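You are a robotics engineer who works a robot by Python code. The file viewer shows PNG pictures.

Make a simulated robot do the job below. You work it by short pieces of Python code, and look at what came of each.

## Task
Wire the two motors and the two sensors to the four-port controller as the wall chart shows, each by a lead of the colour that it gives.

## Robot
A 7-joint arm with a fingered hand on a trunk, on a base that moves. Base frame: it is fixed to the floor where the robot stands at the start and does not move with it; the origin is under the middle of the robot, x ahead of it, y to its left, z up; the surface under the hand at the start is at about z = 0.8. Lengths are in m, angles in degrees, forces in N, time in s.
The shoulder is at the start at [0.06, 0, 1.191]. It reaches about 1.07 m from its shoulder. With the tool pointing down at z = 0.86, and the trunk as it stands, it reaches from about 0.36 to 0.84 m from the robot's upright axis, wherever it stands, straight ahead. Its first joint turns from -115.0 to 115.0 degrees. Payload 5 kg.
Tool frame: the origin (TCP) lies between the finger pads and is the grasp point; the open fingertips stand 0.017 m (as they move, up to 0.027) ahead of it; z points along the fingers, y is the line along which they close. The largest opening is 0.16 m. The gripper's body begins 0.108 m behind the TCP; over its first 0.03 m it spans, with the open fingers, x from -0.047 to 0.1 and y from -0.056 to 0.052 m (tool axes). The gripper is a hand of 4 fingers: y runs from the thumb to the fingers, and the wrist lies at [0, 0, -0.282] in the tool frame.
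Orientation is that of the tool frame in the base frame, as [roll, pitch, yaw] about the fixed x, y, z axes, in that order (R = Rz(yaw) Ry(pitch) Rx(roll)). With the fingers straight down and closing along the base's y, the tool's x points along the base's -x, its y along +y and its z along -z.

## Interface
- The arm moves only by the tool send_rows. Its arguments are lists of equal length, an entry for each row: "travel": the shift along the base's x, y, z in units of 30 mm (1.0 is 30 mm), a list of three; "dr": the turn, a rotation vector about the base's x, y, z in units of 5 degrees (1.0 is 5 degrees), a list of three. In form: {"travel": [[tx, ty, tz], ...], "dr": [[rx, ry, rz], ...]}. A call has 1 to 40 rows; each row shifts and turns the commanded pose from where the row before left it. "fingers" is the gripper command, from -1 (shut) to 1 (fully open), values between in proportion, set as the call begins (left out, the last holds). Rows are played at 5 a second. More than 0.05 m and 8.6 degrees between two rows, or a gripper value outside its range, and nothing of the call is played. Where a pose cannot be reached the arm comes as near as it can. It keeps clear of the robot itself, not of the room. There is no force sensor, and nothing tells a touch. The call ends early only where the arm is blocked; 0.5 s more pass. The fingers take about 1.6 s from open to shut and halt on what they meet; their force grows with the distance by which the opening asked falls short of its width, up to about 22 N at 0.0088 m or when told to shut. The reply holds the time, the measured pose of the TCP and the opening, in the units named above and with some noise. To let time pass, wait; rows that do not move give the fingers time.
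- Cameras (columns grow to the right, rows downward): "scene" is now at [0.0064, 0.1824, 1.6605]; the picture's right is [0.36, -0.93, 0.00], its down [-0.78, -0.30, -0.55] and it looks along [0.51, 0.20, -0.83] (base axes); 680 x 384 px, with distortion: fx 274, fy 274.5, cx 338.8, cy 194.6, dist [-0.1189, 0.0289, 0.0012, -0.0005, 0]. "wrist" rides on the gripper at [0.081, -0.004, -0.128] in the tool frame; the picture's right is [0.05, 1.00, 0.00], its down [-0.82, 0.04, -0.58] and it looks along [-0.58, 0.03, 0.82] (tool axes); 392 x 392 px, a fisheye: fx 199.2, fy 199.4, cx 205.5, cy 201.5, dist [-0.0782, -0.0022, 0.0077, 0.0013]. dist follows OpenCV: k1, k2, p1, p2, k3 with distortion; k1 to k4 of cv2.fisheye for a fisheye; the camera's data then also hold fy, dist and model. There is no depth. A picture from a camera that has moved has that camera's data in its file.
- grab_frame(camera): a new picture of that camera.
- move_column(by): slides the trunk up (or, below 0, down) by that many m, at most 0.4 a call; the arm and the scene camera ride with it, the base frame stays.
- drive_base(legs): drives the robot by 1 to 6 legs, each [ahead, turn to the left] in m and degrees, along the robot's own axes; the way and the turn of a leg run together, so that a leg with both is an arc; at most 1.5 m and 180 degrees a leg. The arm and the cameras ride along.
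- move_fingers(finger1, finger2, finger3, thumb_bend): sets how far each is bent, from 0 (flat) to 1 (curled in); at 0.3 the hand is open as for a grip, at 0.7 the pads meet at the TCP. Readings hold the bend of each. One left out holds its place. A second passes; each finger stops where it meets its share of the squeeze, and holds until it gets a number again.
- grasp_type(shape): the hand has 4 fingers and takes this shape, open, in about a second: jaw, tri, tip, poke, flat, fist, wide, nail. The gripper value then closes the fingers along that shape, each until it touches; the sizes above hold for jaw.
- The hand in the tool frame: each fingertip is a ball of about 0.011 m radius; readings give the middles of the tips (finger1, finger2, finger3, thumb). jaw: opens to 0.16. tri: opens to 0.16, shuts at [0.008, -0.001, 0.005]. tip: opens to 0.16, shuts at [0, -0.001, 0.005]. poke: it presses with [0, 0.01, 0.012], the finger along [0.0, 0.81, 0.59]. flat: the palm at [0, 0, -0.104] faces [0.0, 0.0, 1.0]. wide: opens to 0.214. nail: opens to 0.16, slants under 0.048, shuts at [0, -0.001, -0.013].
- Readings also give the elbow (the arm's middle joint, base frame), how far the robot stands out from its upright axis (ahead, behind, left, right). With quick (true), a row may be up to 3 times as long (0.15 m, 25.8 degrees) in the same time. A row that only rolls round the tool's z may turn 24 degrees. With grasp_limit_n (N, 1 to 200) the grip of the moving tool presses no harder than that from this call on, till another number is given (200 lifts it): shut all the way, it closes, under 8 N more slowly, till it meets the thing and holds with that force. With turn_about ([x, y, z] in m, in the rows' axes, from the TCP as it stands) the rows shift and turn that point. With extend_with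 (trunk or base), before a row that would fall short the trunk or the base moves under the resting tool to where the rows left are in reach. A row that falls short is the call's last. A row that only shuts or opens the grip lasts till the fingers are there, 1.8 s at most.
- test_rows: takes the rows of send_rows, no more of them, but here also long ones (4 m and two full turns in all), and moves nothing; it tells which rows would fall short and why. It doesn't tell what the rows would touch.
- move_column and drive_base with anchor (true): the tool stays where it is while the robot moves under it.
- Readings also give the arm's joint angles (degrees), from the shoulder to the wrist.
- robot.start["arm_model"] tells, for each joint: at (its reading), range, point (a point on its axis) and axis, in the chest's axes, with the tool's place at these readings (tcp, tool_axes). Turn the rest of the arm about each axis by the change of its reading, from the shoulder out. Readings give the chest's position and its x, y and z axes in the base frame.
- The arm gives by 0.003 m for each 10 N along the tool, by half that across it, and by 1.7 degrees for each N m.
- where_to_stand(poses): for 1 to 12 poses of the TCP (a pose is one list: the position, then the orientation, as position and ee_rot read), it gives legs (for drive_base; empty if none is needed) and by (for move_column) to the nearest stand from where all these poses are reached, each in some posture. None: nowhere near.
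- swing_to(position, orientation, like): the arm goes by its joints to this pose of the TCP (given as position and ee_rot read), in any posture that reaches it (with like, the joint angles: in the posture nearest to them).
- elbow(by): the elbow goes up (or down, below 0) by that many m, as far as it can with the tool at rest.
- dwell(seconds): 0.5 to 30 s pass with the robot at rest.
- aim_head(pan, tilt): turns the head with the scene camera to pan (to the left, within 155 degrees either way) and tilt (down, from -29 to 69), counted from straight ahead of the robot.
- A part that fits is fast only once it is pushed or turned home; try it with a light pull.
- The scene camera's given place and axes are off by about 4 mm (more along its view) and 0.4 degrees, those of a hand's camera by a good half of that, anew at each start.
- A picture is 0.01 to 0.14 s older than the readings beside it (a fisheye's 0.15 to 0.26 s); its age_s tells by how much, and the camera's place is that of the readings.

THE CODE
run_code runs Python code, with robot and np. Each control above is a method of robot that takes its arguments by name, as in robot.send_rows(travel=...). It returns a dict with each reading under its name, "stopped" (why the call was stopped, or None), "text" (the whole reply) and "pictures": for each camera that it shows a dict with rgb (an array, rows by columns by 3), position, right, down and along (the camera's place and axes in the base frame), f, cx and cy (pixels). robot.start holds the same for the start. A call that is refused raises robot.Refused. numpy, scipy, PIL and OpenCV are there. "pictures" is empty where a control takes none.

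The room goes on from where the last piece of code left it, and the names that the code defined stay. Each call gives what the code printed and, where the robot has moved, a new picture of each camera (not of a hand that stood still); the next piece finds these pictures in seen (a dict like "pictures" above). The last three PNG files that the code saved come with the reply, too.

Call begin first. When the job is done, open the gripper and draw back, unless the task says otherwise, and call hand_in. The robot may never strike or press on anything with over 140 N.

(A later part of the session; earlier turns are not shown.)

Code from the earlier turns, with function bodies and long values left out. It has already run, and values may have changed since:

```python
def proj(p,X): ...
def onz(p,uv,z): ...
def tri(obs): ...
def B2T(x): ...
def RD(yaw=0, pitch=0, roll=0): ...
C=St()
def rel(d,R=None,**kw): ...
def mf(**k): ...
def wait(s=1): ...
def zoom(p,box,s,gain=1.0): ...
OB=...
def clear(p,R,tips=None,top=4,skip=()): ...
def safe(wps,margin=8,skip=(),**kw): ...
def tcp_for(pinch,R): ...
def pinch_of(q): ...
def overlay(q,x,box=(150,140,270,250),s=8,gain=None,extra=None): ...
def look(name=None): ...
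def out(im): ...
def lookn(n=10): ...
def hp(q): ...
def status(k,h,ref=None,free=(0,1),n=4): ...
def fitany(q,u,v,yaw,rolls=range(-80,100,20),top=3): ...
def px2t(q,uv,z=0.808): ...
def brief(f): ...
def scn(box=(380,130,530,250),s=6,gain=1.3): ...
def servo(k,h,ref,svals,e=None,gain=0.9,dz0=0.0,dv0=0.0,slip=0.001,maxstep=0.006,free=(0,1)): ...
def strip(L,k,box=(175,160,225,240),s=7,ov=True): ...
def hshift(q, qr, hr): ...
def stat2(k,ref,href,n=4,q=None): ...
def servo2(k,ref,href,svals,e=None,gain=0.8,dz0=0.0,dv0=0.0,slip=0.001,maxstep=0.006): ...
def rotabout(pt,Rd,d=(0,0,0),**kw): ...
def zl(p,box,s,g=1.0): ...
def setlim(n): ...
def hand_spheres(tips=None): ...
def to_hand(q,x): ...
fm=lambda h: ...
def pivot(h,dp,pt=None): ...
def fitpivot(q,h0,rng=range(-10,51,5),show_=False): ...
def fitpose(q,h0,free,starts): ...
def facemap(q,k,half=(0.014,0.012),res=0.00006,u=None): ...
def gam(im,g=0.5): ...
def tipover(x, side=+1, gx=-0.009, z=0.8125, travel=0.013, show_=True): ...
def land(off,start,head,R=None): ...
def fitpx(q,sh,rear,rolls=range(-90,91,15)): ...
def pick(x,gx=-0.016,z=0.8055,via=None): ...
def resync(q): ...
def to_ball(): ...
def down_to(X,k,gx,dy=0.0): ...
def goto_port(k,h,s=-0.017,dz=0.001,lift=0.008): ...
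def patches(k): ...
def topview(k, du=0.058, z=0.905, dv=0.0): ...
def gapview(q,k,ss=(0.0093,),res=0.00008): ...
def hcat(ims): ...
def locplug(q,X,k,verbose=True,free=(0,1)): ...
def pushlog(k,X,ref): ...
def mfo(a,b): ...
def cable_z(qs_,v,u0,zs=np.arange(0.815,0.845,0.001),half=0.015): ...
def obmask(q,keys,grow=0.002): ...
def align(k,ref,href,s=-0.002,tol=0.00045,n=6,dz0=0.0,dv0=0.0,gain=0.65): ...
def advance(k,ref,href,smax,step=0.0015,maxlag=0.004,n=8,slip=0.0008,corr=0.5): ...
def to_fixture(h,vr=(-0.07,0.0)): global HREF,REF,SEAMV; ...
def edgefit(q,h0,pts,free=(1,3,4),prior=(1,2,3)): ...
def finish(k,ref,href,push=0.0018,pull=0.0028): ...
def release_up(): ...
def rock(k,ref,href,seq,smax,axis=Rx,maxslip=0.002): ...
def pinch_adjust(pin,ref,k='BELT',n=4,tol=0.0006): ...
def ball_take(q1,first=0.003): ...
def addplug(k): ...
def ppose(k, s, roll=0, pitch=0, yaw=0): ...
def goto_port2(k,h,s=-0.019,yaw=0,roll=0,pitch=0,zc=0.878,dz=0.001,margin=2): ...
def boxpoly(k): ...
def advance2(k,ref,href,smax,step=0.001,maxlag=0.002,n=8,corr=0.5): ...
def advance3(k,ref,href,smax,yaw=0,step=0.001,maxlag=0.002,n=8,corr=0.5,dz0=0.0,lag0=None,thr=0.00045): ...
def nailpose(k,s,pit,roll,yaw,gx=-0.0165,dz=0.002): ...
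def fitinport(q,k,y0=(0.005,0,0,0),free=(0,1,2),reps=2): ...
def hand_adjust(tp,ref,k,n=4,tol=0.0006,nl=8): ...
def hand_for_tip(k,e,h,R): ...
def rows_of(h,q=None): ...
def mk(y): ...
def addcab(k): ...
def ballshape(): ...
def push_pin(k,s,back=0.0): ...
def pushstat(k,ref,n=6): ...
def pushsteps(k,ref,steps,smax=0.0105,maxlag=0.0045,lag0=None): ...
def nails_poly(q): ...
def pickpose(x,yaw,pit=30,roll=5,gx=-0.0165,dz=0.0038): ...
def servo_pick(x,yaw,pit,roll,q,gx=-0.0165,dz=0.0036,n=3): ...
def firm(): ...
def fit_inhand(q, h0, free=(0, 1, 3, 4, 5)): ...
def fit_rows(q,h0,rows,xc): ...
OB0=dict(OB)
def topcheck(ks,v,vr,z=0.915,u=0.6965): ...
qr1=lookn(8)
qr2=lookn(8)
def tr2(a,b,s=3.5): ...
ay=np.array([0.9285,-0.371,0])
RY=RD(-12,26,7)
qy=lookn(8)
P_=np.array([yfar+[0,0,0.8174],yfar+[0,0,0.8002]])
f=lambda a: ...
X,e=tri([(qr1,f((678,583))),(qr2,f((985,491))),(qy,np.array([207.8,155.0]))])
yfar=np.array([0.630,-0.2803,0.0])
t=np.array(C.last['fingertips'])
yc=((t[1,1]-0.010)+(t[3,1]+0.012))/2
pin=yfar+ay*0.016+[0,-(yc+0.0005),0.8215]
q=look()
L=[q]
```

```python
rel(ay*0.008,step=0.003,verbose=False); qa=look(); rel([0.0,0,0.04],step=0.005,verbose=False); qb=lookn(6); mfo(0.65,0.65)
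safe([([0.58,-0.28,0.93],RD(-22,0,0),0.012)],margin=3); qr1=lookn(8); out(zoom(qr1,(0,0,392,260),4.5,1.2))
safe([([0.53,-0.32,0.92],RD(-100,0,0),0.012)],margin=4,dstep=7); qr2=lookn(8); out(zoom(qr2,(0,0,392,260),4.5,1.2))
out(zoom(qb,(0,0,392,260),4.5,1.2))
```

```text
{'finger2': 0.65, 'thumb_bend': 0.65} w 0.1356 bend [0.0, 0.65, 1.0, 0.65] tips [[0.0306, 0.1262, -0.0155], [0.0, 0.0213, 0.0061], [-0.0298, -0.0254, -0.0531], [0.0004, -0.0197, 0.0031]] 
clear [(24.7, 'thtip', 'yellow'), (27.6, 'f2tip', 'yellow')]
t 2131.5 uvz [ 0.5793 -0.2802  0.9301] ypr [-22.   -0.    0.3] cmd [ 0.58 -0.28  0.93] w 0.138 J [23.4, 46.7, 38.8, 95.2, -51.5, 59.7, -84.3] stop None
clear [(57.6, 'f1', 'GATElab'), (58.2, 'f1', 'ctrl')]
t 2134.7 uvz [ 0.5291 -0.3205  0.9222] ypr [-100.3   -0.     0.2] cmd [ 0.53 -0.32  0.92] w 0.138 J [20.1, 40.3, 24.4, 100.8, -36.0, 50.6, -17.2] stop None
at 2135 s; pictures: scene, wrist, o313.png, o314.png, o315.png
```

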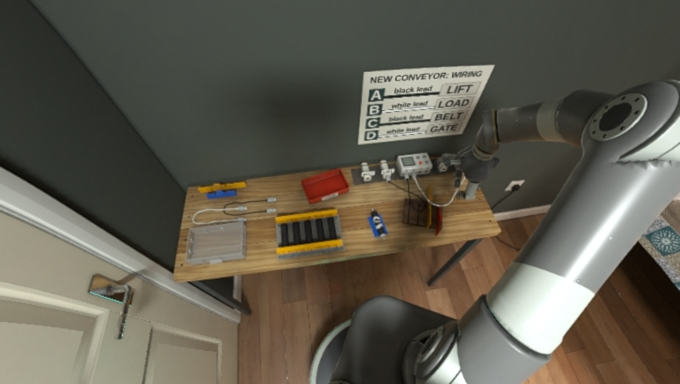

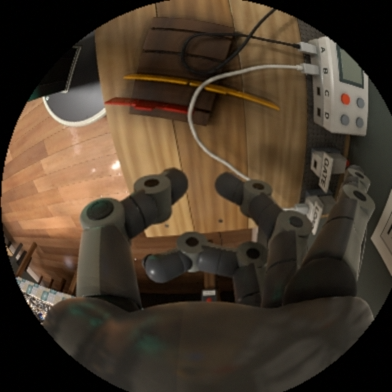

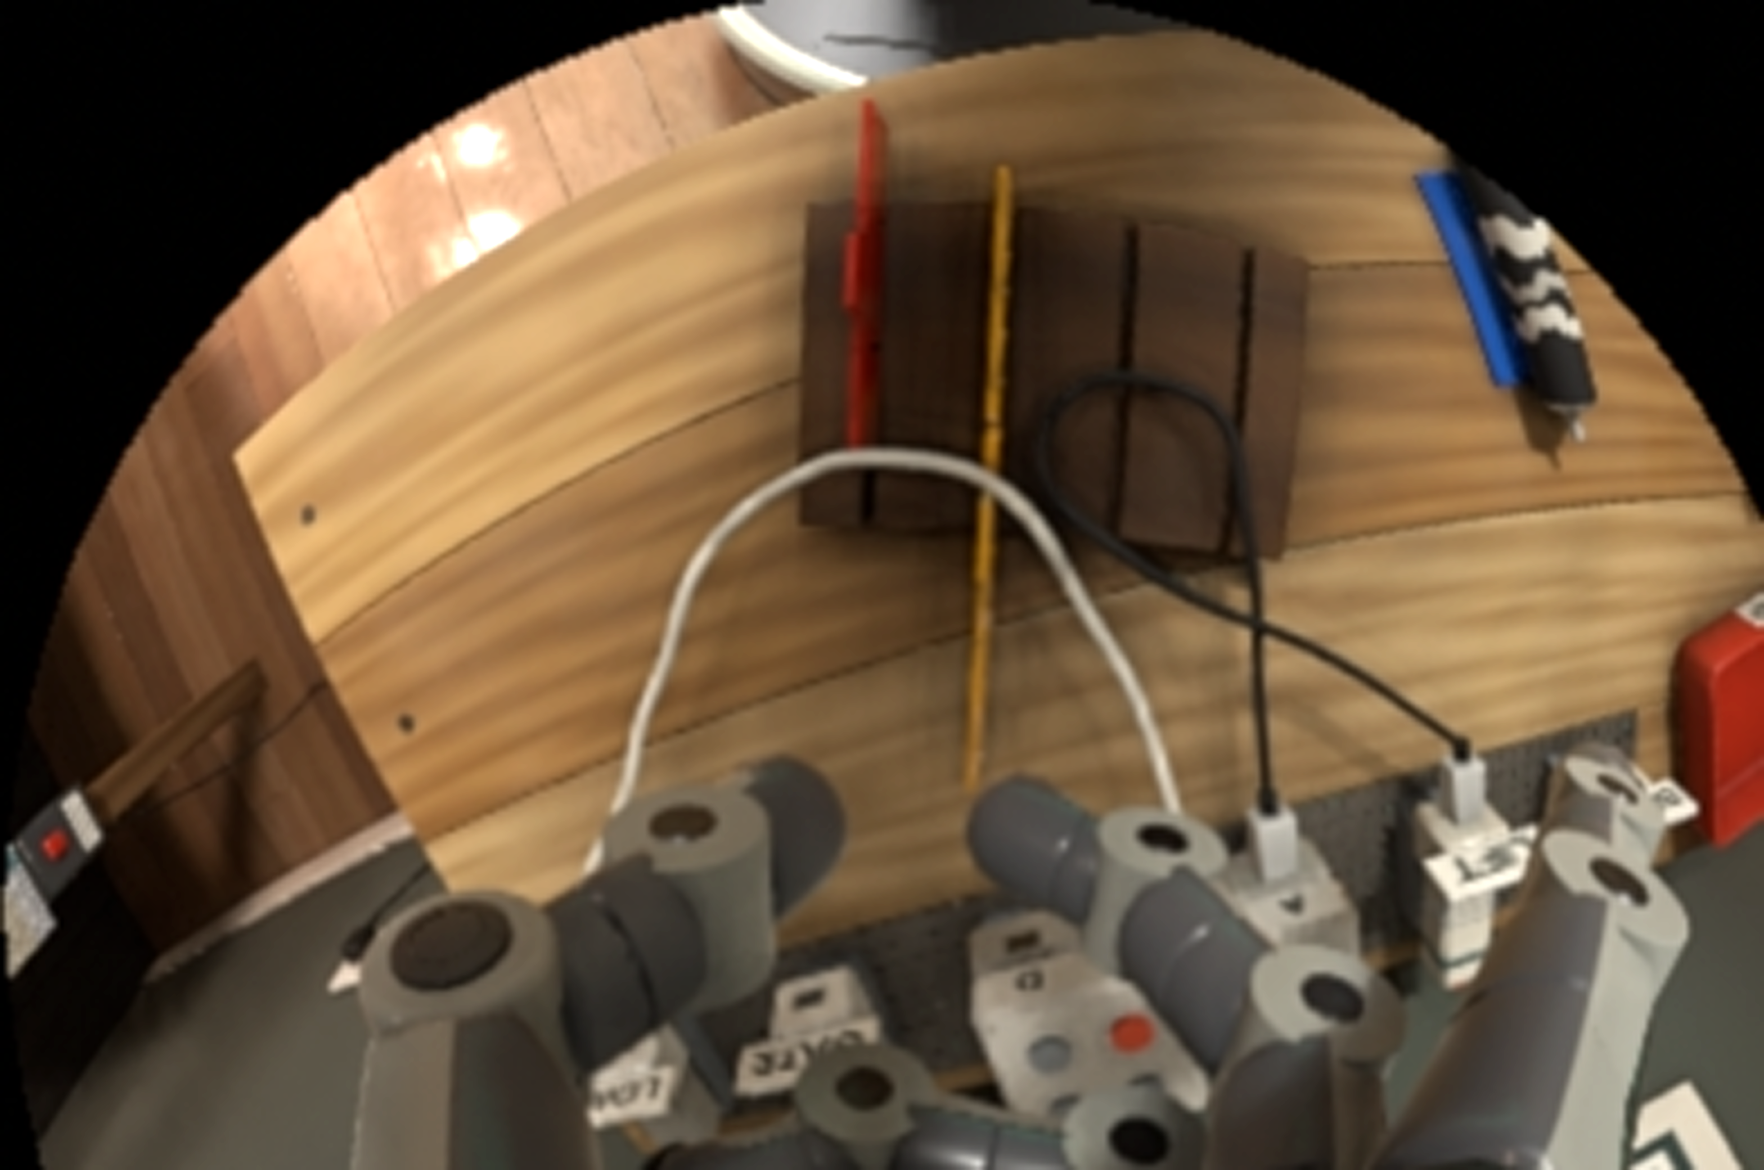

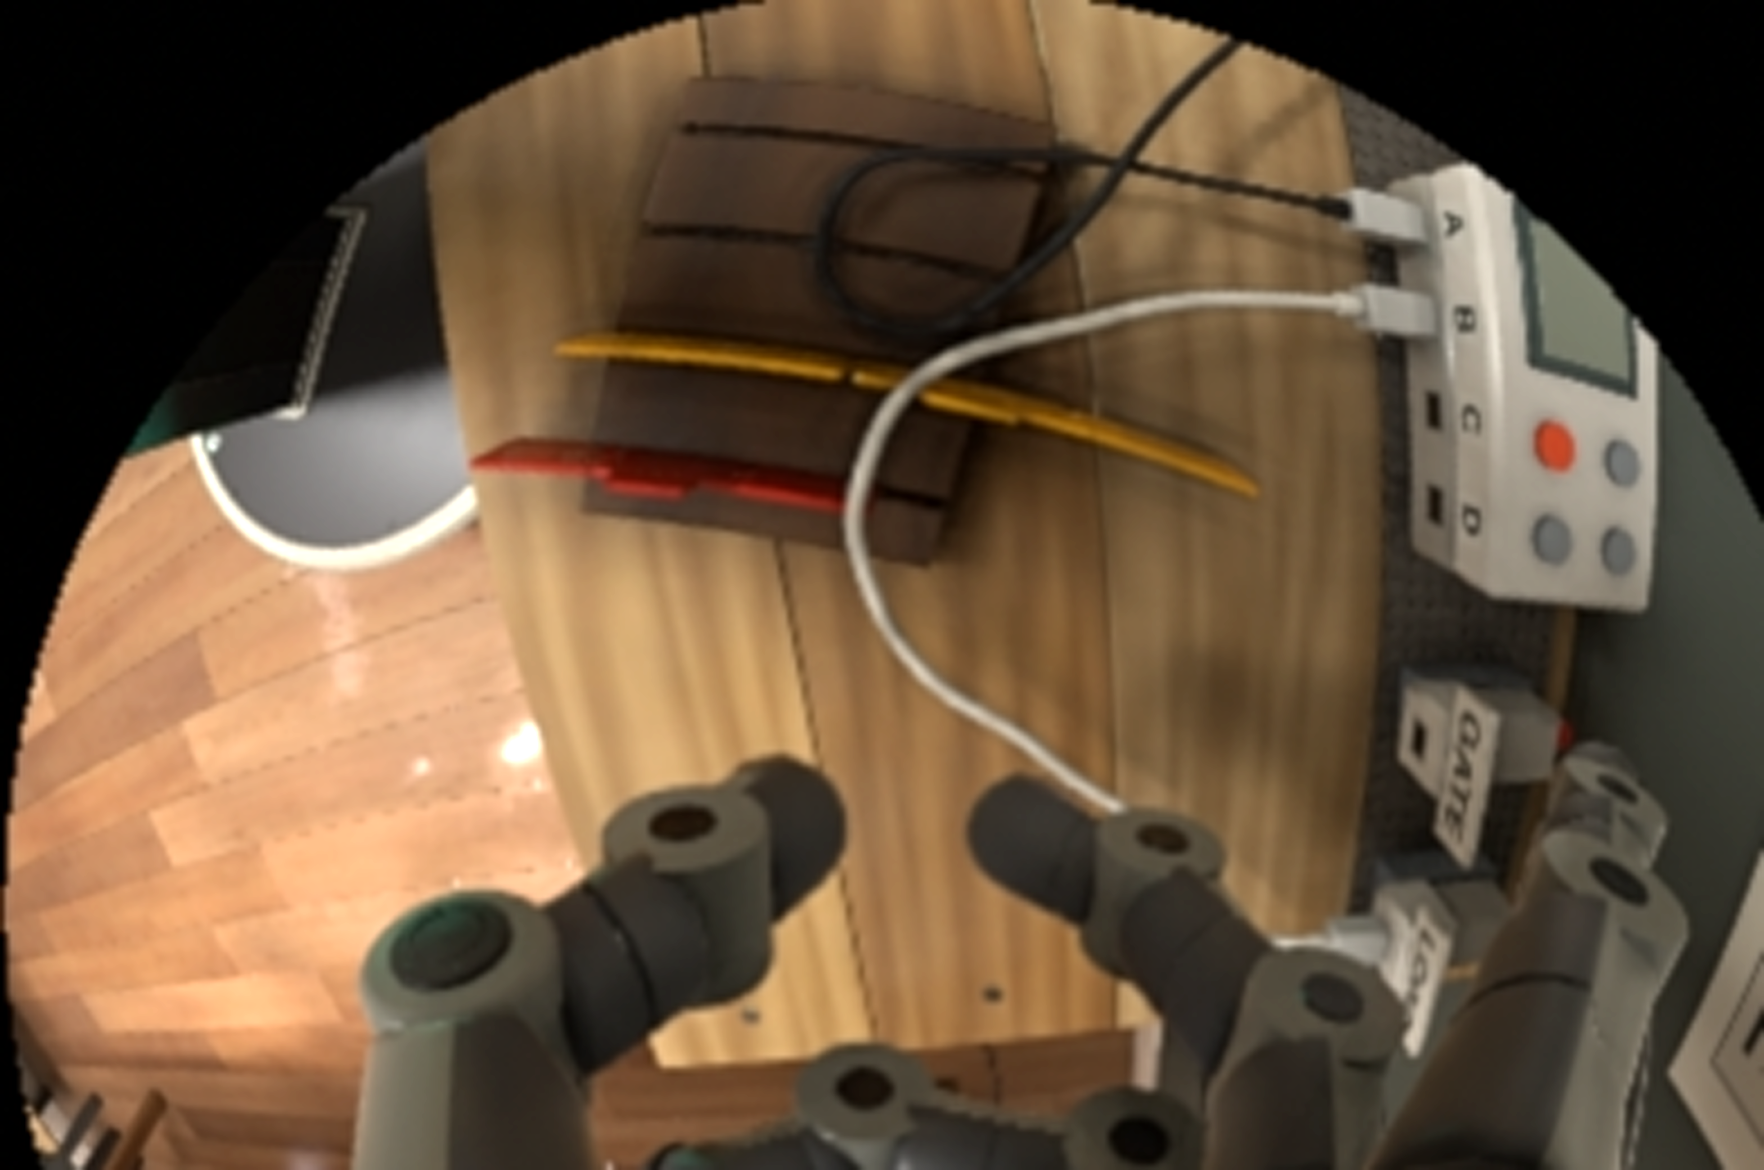

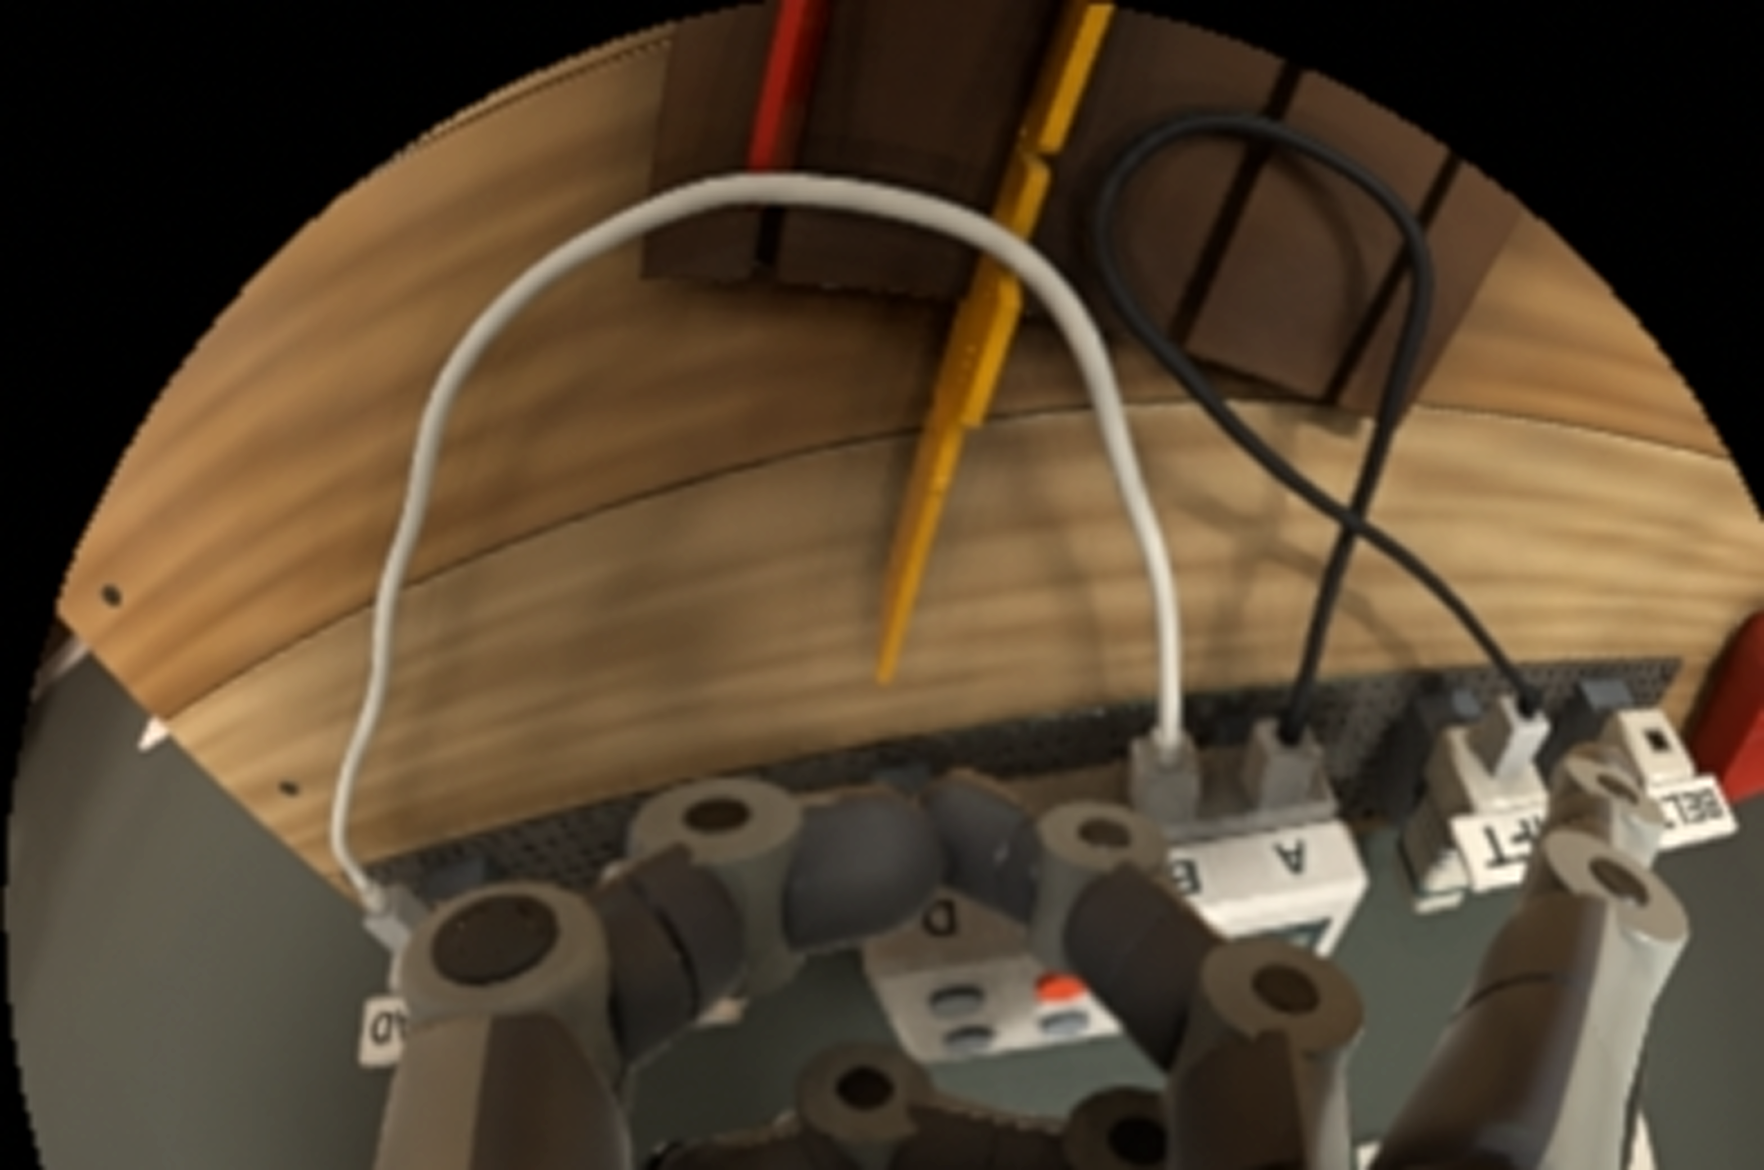

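```python
f45=lambda a:(np.array(a,float)+.5)/4.5-.5
def dens(P_,n=30):
    P_=np.array(P_,float); from scipy.interpolate import splprep,splev
    t,_=splprep(P_.T,s=0,k=3); return np.array(splev(np.linspace(0,1,len(P_)*n),t)).T
cA=[(1172,805),(1145,715),(1095,620),(1055,548),(1020,505),(985,480),(940,464),(880,457),(830,463),(775,488),(725,530),(690,580),(668,650),(640,720),(622,800)]
cB=dens([(1335,302),(1200,299),(1100,320),(1000,340),(935,368),(895,405),(866,460),(855,520),(864,580),(895,640),(945,695),(1020,740),(1110,800)])
cC=dens([(1172,740),(1163,600),(1115,440),(1085,340),(1030,265),(950,215),(860,192),(770,186),(680,203),(580,250),(490,325),(435,410),(412,520),(385,620),(375,700),(342,820)])
def curve3(qa,pa,qb,cb,zs=np.arange(0.80,0.89,0.0005)):
    o=[]
    for a in pa:
        Xs=np.array([onz(qa,a,z)[0] for z in zs]); uv=proj(qb,Xs); d=np.linalg.norm(uv[:,None]-cb[None],axis=2).min(1); i=d.argmin(); o.append(np.r_[B2T(Xs[i]),d[i],(d<d[i]+0.5).sum()*0.5])
    return np.array(o)
print(np.c_[curve3(qr1,f45(cA),qr2,f45(cB)),curve3(qr1,f45(cA),qb,f45(cC))].round(4))
for n,a,b,c in (('yfar',(970,790),(1258,492),(884,682)),('ytabfar',(983,585),(1018,421),(968,424)),('ytabnear',(988,505),(915,398),(1005,283)),('notch',(992,425),(847,380),(1035,155))):
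    X,e=tri([(qr1,f45(a)),(qr2,f45(b)),(qb,f45(c))]); print(n,B2T(X),e)
```

```text
[[ 0.6648 -0.2189  0.8025  0.1169 15.      0.6409 -0.224   0.841   0.0882  4.5   ]
 [ 0.631  -0.2205  0.8     0.1599 60.5     0.616  -0.2244  0.831   0.1361  9.5   ]
 [ 0.5757 -0.2335  0.8565  0.0176 51.      0.5873 -0.2303  0.823   0.1232 10.5   ]
 [ 0.5657 -0.2346  0.816   0.0202 90.      0.5626 -0.2355  0.8285  0.0724  8.    ]
 [ 0.5453 -0.2416  0.846   0.0363 26.5     0.548  -0.2409  0.8315  0.0411 41.    ]
 [ 0.5375 -0.2475  0.8405  0.0464 15.      0.5327 -0.2483  0.874   0.0091 24.    ]
 [ 0.5302 -0.2564  0.841   0.0802 10.      0.5312 -0.2566  0.832   0.146  10.    ]
 [ 0.5239 -0.2696  0.8375  0.0562  7.5     0.5241 -0.2698  0.835   0.2219  8.5   ]
 [ 0.5212 -0.2818  0.8355  0.1814  9.      0.521  -0.2815  0.8375  0.3088  8.5   ]
 [ 0.5222 -0.2968  0.836   0.2257  9.      0.522  -0.2963  0.8385  0.0288  7.    ]
 [ 0.5278 -0.3134  0.834   0.019   7.      0.5276 -0.3127  0.8365  0.0689 11.    ]
 [ 0.537  -0.328   0.8325  0.1553 10.      0.5359 -0.3253  0.8405  0.042  49.    ]
 [ 0.5534 -0.3429  0.8305  0.1535 11.      0.5545 -0.345   0.825   0.0572 14.    ]
 [ 0.5774 -0.3735  0.802   0.0726  8.5     0.5779 -0.3745  0.8     1.1751 38.5   ]
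 [ 0.5807 -0.3631  0.8575  9.8077 40.      0.5935 -0.382   0.823   0.0174 25.    ]]
yfar [ 0.6242 -0.2786  0.8307] [array([0.3, 0.3]), array([-0.3,  0.4]), array([ 0.2, -0.3])]
ytabfar [ 0.5627 -0.2566  0.8431] [array([-0.2, -0.3]), array([ 0.2, -0. ]), array([0.2, 0.2])]
ytabnear [ 0.5413 -0.2489  0.8444] [array([-0.6, -1.6]), array([1.3, 0.3]), array([1.2, 1.1])]
notch [ 0.5248 -0.2414  0.8326] [array([-0.5, -0.1]), array([ 0.1, -0.3]), array([0.3, 0.1])]
at 2135 s; pictures: none, as the robot has not moved
```

```python
for k,dd in (('yellow',0.036),('ytab',0.038)):
    c,h,y=OB0[k]; OB[k]=(c+ay*dd+[0,-0.003,0],h,y)
RC_=RD(-88,0,16); pc=np.array([0.5215,-0.293,0.8355]); resync(qr2)
print(clear(tcp_for(pc,RC_),RC_,top=4),clear(tcp_for(pc+[0.05,0,0],RC_),RC_,top=4))
safe([(tcp_for(pc+[0,0,0.06],RC_),RC_,0.008),(tcp_for(pc+[0,0,0.02],RC_),RC_,0.005)],margin=3,dstep=4)
qc1=lookn(6); rel(pc-pinch_of(qc1),step=0.003,verbose=False); qc2=lookn(6); print(pinch_of(qc2)-pc)
cab=np.array([[0.5375,-0.2475,0.840],[0.5302,-0.2564,0.839],[0.524,-0.2697,0.8375],[0.5211,-0.2816,0.837],[0.5221,-0.2965,0.837],[0.5277,-0.313,0.835],[0.537,-0.327,0.833]])
out(hcat([overlay(k,None,box=(150,100,260,240),s=4,extra=[np.r_[cab,cab[::-1]]]) for k in (qc1,qc2)]))
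```

```text
[(8.6, 'thtip', 'rack'), (11.1, 'f2tip', 'red'), (13.7, 'thtip', 'table'), (13.9, 'th', 'rack')] [(7.4, 'th', 'red'), (7.8, 'thtip', 'rack'), (9.4, 'th', 'rack'), (10.6, 'f1', 'ctrl')]
clear [(17.1, 'thtip', 'red'), (20.3, 'th', 'rtab')]
t 2138.2 uvz [ 0.5206 -0.2947  0.8592] ypr [-88.1  -0.1  15.9] cmd [ 0.5205 -0.293   0.8609] w 0.1379 J [26.8, 41.8, 26.2, 116.5, -33.2, 16.1, -16.8] stop None
[-0.001   0.0001  0.0011]
at 2141 s; pictures: scene, wrist, o316.png
```

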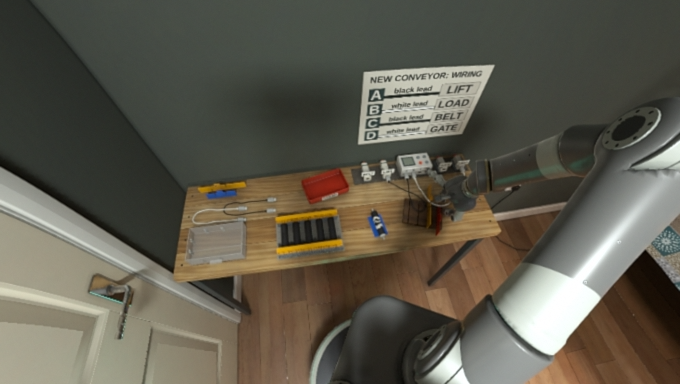

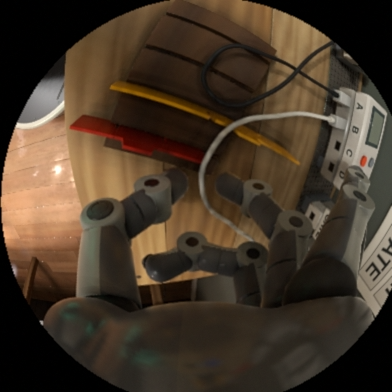

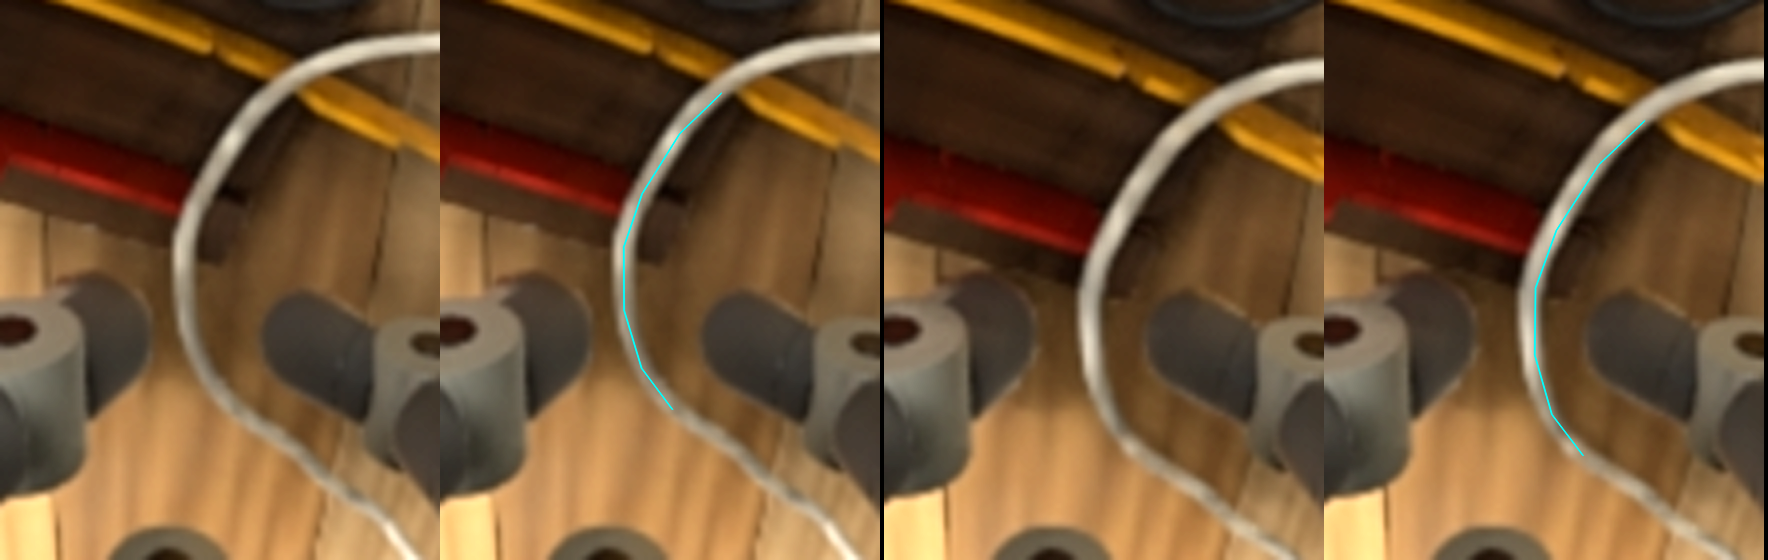

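```python
rel([0,0,-0.001],step=0.002,verbose=False)
mf(finger2=0.707,thumb_bend=0.69); wait(0.5); L=[lookn(4)]
rel([0.003,0,0.022],step=0.004,verbose=False); L.append(lookn(4))
out(hcat([zoom(k,(130,80,330,260),4.5,1.2) for k in L]))
```

```text
{'finger2': 0.707, 'thumb_bend': 0.69} w 0.1305 bend [0.0, 0.69, 1.0, 0.69] tips [[0.0306, 0.1262, -0.0155], [0.0004, 0.0121, 0.0069], [-0.0298, -0.0254, -0.0531], [0.0004, -0.0148, 0.0033]] 
w 0.1305 bend [0.0, 0.69, 1.0, 0.69] tips [[0.0306, 0.1262, -0.0155], [0.0004, 0.0121, 0.0069], [-0.0298, -0.0254, -0.0531], [0.0004, -0.0148, 0.0033]]
at 2145 s; pictures: scene, wrist, o317.png
```

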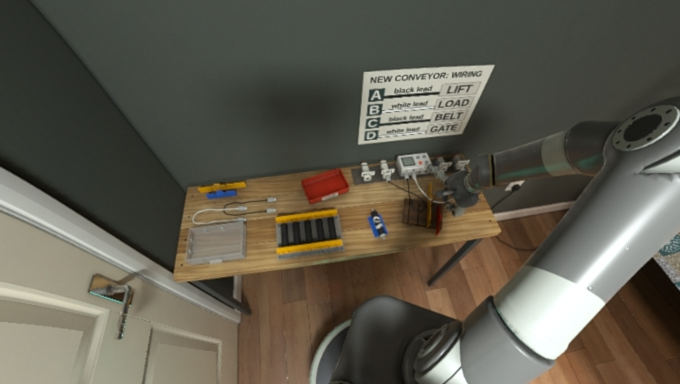

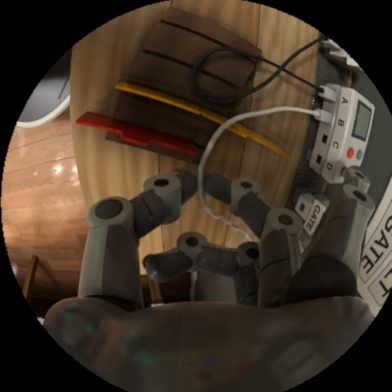

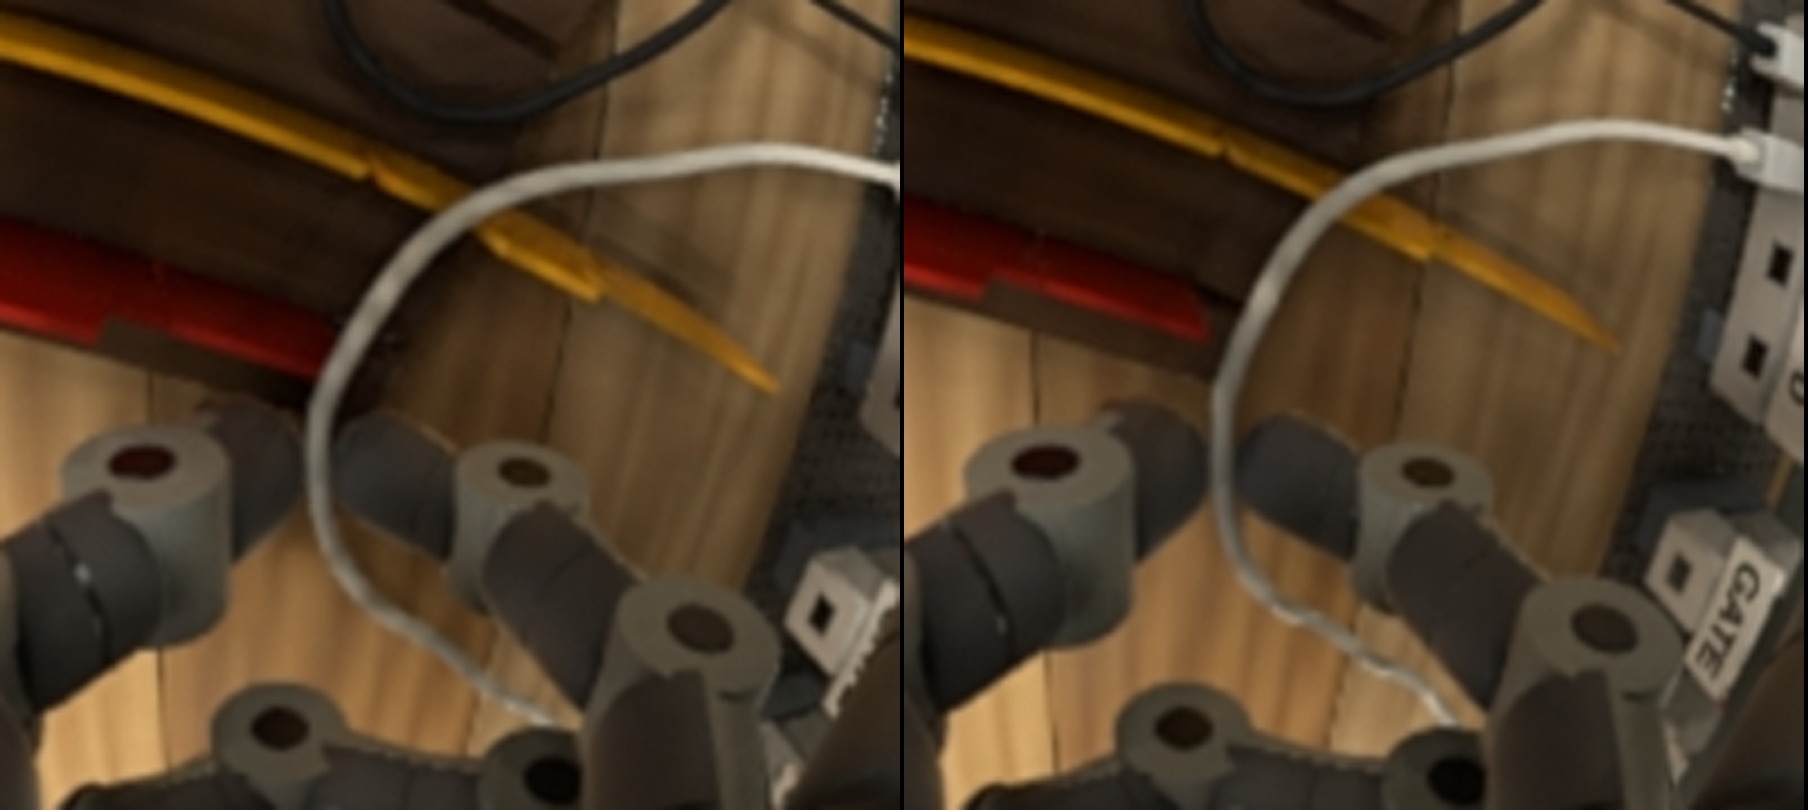

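```python
L=[]
safe([(B2T(C.p)+[0.02,-0.025,0.005],None,0.004)],margin=4); L.append(lookn(4))
safe([(B2T(C.p)+[0.018,-0.02,0.0],None,0.004)],margin=4); L.append(lookn(4))
out(hcat([zoom(k,(110,50,350,270),3.9,1.2) for k in L])); out(scn((380,150,500,250),9))
```

```text
clear [(20.4, 'thtip', 'red'), (25.5, 'th', 'red')]
t 2147.3 uvz [ 0.5429 -0.3196  0.8684] ypr [-88.1  -0.1  15.9] cmd [ 0.5432 -0.317   0.8687] w 0.1309 J [28.4, 43.8, 28.3, 110.8, -33.3, 21.6, -20.9] stop None
clear [(38.8, 'f1', 'ctrl'), (41.8, 'f1', 'GATElab')]
t 2149.7 uvz [ 0.561  -0.339   0.8678] ypr [-88.1  -0.1  15.9] cmd [ 0.5612 -0.337   0.8687] w 0.131 J [29.7, 46.8, 30.2, 105.7, -36.4, 25.5, -21.7] stop None
at 2150 s; pictures: scene, wrist, o318.png, o319.png
```

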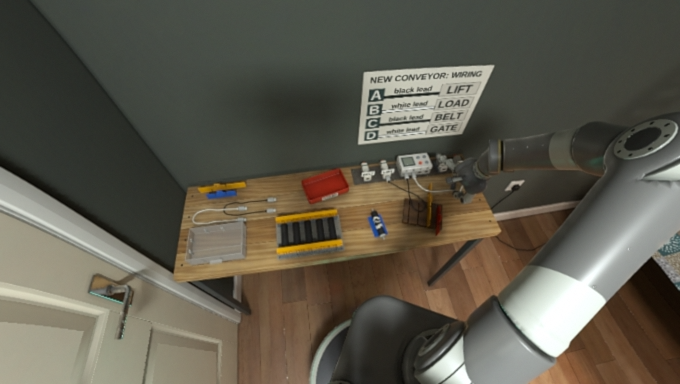

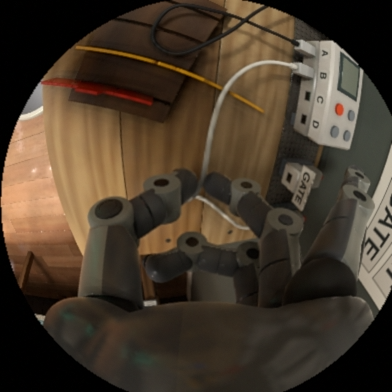

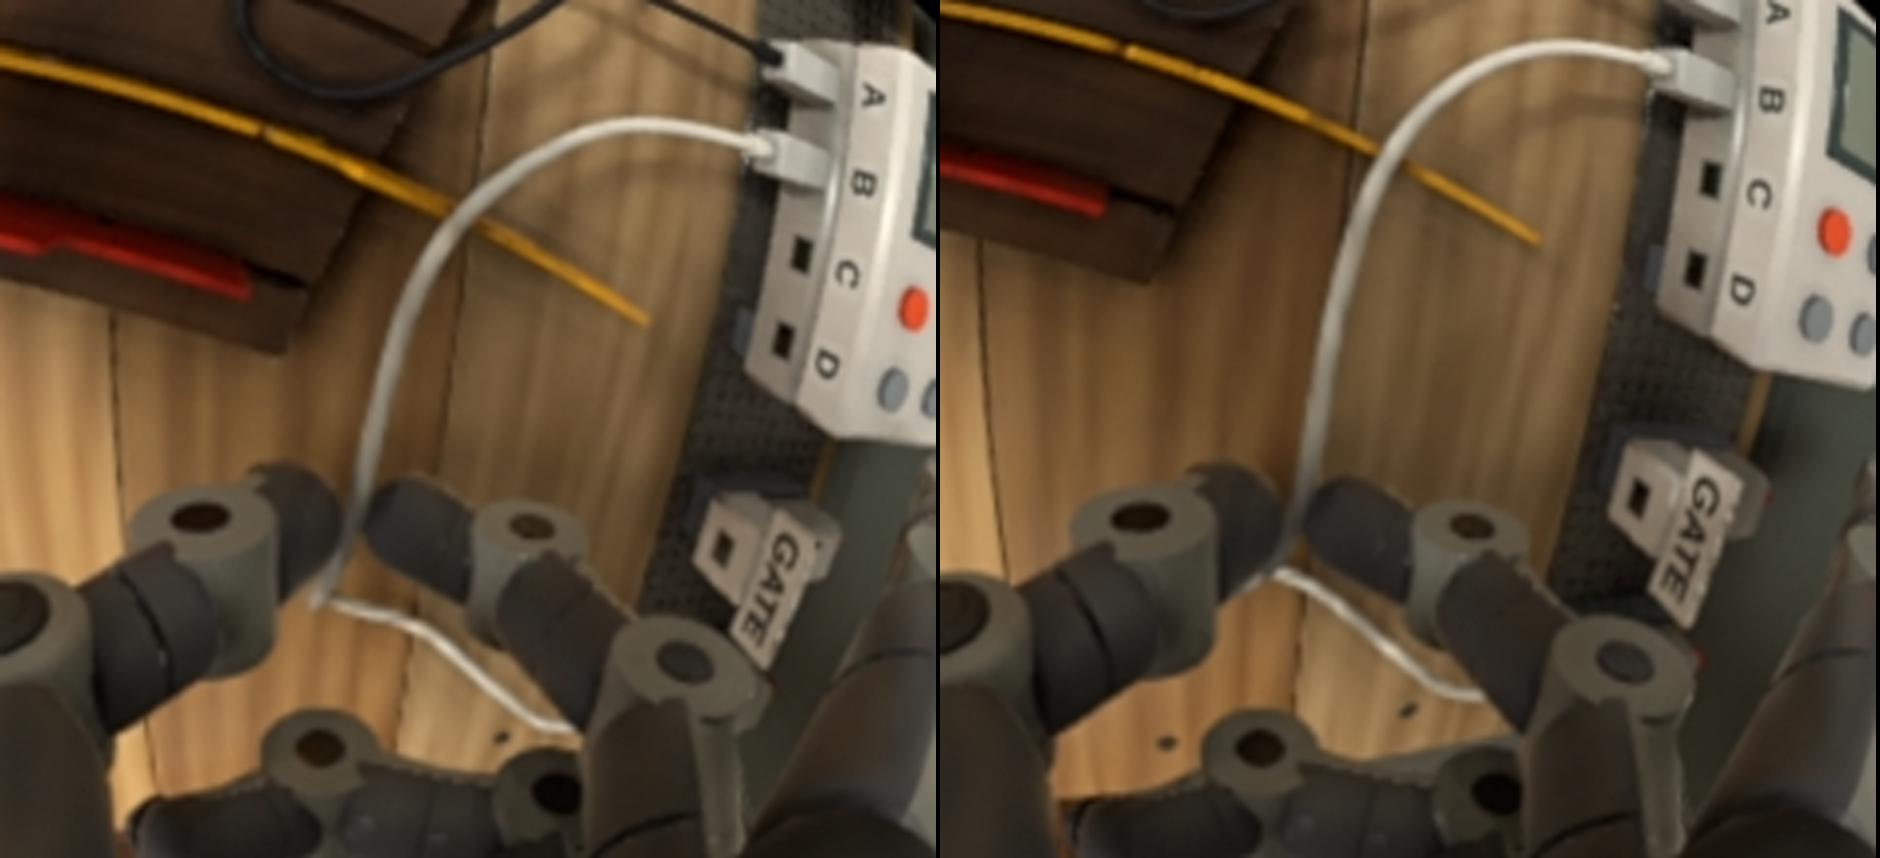

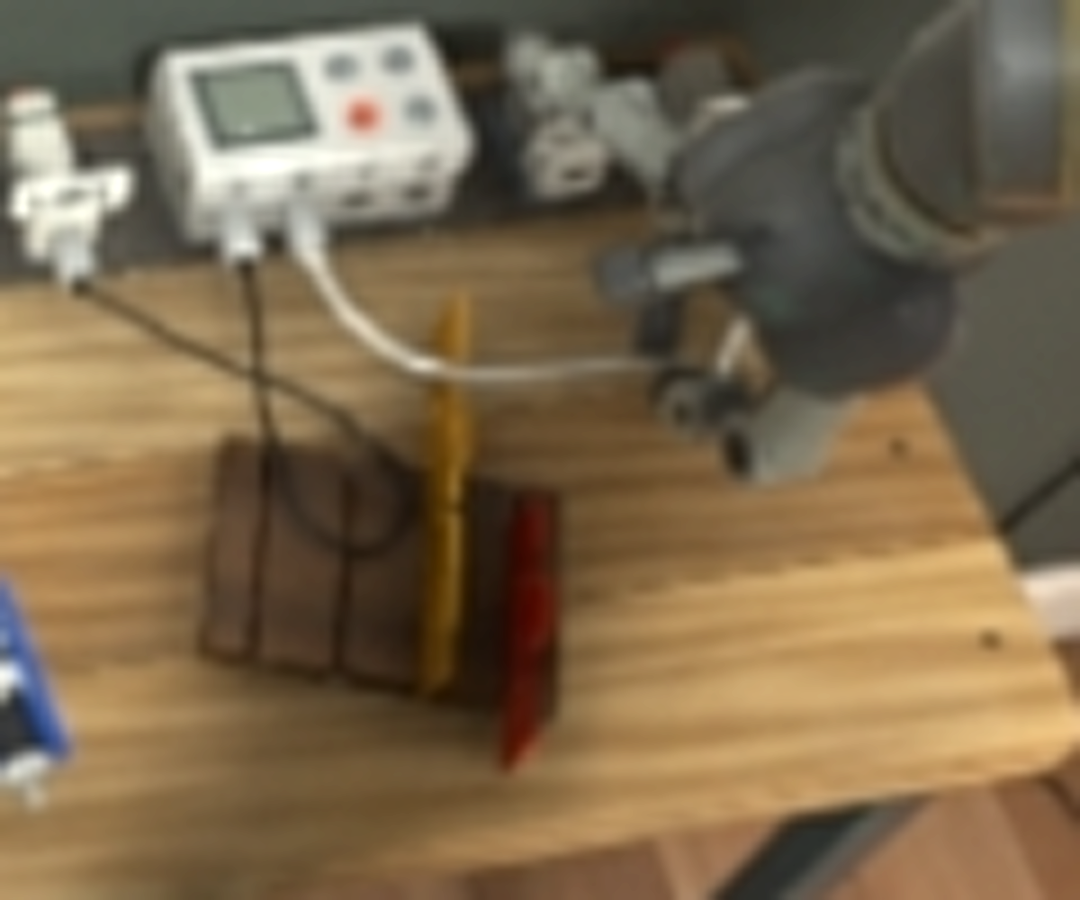

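```python
p=B2T(C.p)
safe([(p+[-0.008,0.0,-0.02],None,0.004),(p+[-0.018,0.008,-0.04],None,0.004)],margin=3); L=[lookn(4)]
mfo(0.65,0.65); wait(0.5); L.append(lookn(4))
rel([-0.004,0,0.05],step=0.005,verbose=False); L.append(lookn(4))
out(hcat([zoom(k,(110,50,350,270),2.6,1.2) for k in L])); out(scn((380,150,500,250),9))
```

```text
clear [(4.9, 'thtip', 'table'), (10.7, 'f1', 'ctrl')]
t 2152.8 uvz [ 0.5429 -0.3315  0.8286] ypr [-88.1  -0.1  15.9] cmd [ 0.5432 -0.329   0.8287] w 0.1309 J [27.8, 49.1, 26.2, 108.3, -36.7, 18.5, -18.3] stop None
{'finger2': 0.65, 'thumb_bend': 0.65} w 0.1385 bend [0.0, 0.65, 1.0, 0.65] tips [[0.0306, 0.1262, -0.0155], [-0.0001, 0.0195, 0.0062], [-0.0298, -0.0254, -0.0531], [0.0, -0.0229, 0.0041]] 
w 0.1385 bend [0.0, 0.65, 1.0, 0.65] tips [[0.0306, 0.1262, -0.0155], [-0.0001, 0.0195, 0.0062], [-0.0298, -0.0254, -0.0531], [0.0, -0.0229, 0.0041]]
at 2158 s; pictures: scene, wrist, o320.png, o321.png
```

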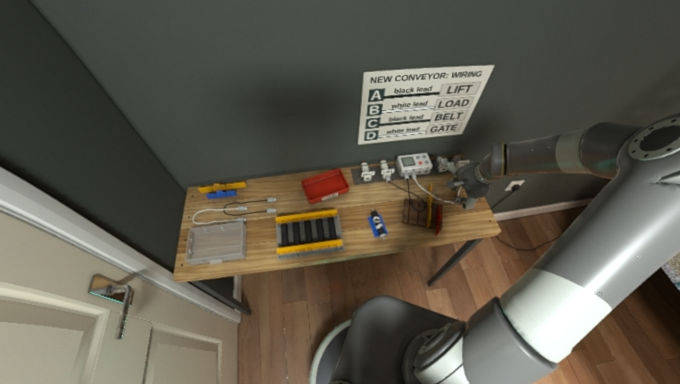

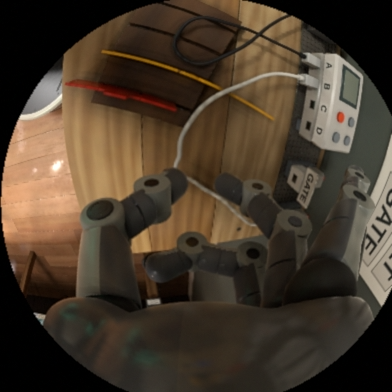

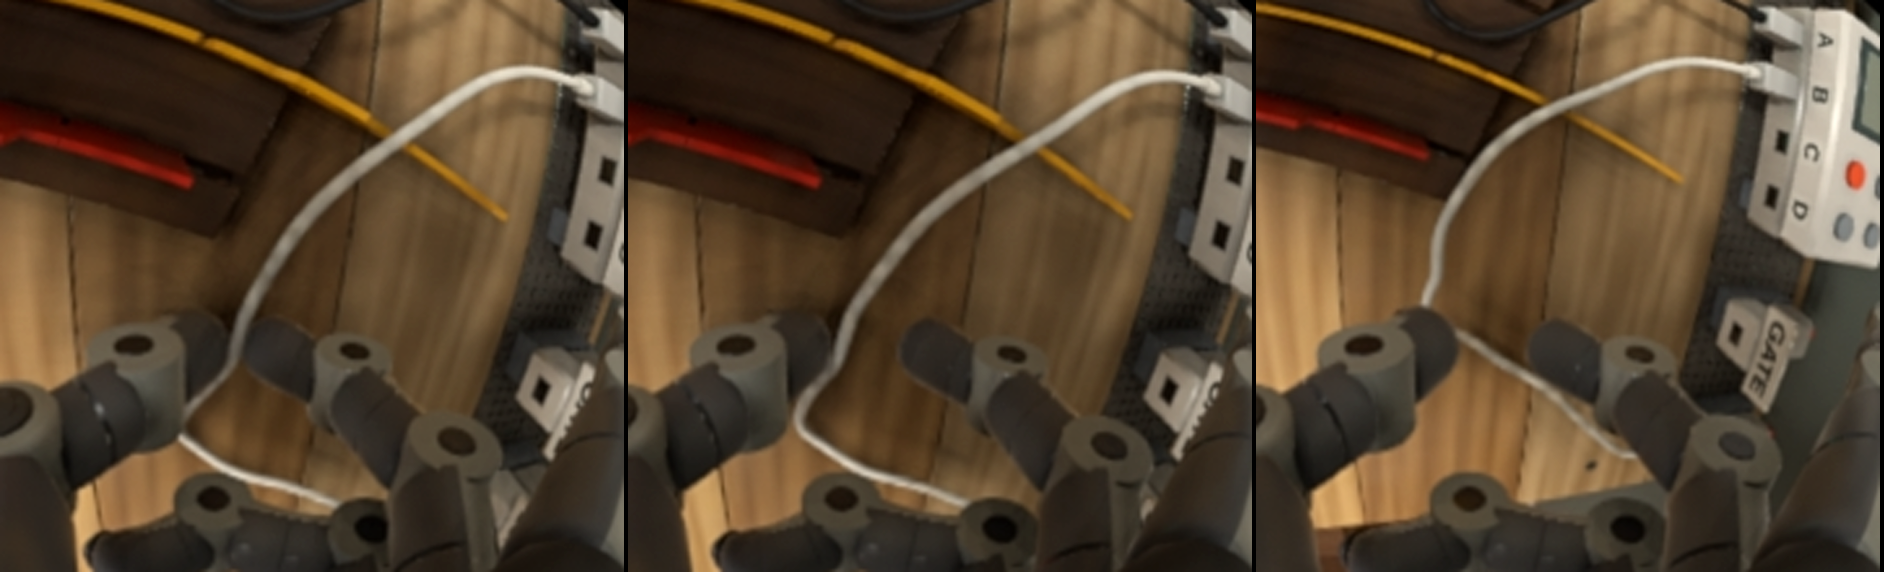

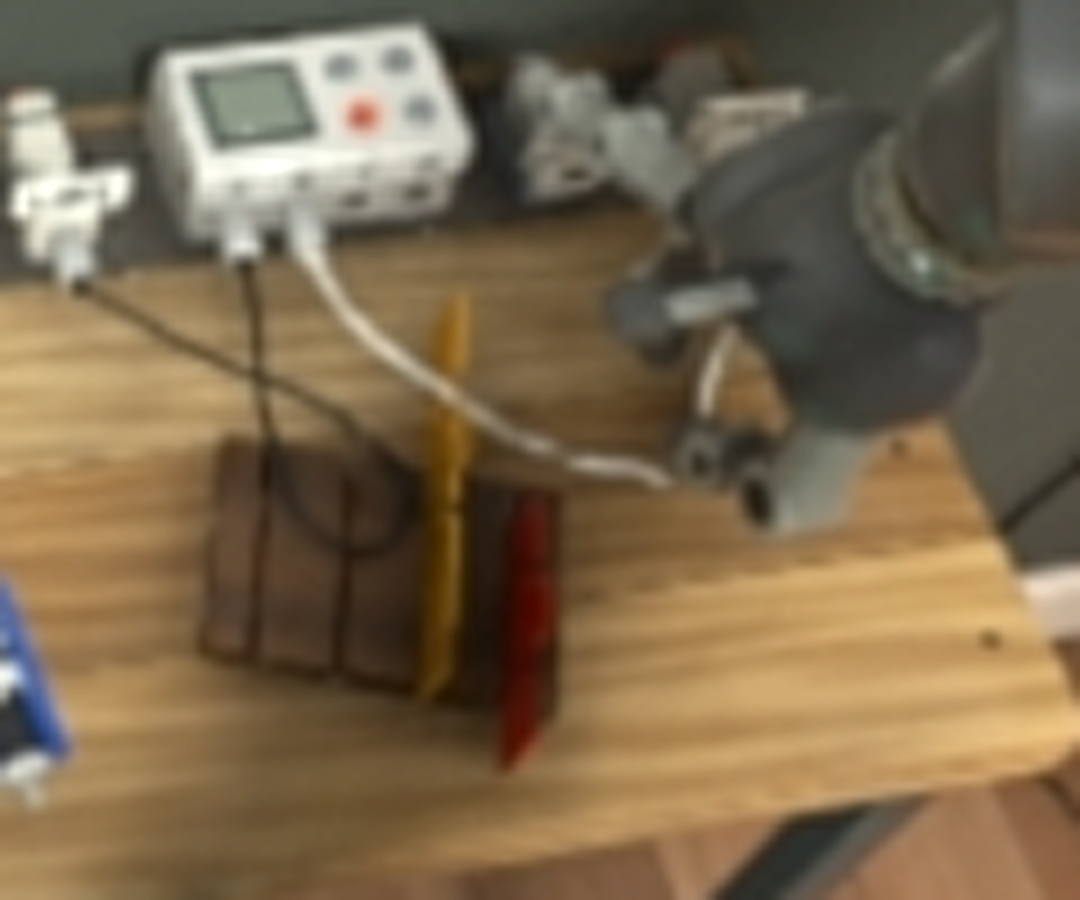

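```python
resync(look()); yfar=np.array([0.6235,-0.2783,0.0]); RY=RD(-14,24,8)
safe([([0.56,-0.31,0.91],None,0.01),([0.60,-0.29,0.91],RD(-14,15,5),0.01)],margin=4,dstep=6)
mfo(0.68,0.68); mf(finger2=0.715,thumb_bend=0.69); wait(1)
pin=yfar+ay*0.016+[0,-0.0006,0.8215]
safe([(tcp_for(pin+[0,0,0.025],RY),RY,0.006)],margin=3,dstep=4); q=lookn(4)
print(px2t(q,(0,0),0.83) if 0 else '', C.last['fingertips'])
rel(pin+[0,0,0.008]-pinch_of(q),step=0.004,verbose=False); q=look(); rel(pin-pinch_of(q),step=0.003,verbose=False); q=look(); L=[q]
for d in (0.016,0.014):
    rel(-ay*d,step=0.0025,verbose=False); L.append(look())
out(hcat([zoom(k,(140,30,290,230),4,1.2) for k in L]))
```

```text
clear [(49.3, 'thtip', 'red'), (53.3, 'f2tip', 'yellow')]
t 2162.8 uvz [ 0.6009 -0.2918  0.9076] ypr [-13.9  14.9   5.4] cmd [ 0.6  -0.29  0.91] w 0.1386 J [33.5, 48.7, 44.7, 103.9, -54.9, 36.7, -80.7] stop None
{'finger2': 0.68, 'thumb_bend': 0.68} w 0.1327 bend [0.0, 0.68, 1.0, 0.68] tips [[0.0306, 0.1262, -0.0155], [0.0002, 0.0142, 0.0062], [-0.0298, -0.0254, -0.0531], [0.0001, -0.0173, 0.004]] 
{'finger2': 0.715, 'thumb_bend': 0.69} w 0.1296 bend [0.0, 0.71, 1.0, 0.7] tips [[0.0306, 0.1262, -0.0155], [-0.0002, 0.0085, 0.0048], [-0.0298, -0.0254, -0.0531], [0.0002, -0.0139, 0.0027]] 
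w 0.1258 bend [0.0, 0.71, 1.0, 0.7] tips [[0.0306, 0.1262, -0.0155], [-0.0003, 0.0082, 0.0046], [-0.0298, -0.0254, -0.0531], [-0.0002, -0.011, -0.0026]]
clear [(7.5, 'f2tip', 'yellow'), (10.4, 'thtip', 'yellow')]
t 2168.9 uvz [ 0.6354 -0.2864  0.8507] ypr [-13.7  24.2   8.4] cmd [ 0.6361 -0.2845  0.8515] w 0.1224 J [28.2, 53.6, 36.1, 104.5, -58.4, 15.8, -66.3] stop None
 [[0.0306, 0.1262, -0.0155], [-0.0001, 0.0094, 0.0054], [-0.0298, -0.0254, -0.0531], [0.0007, -0.0062, -0.0047]]
at 2177 s; pictures: scene, wrist, o322.png
```

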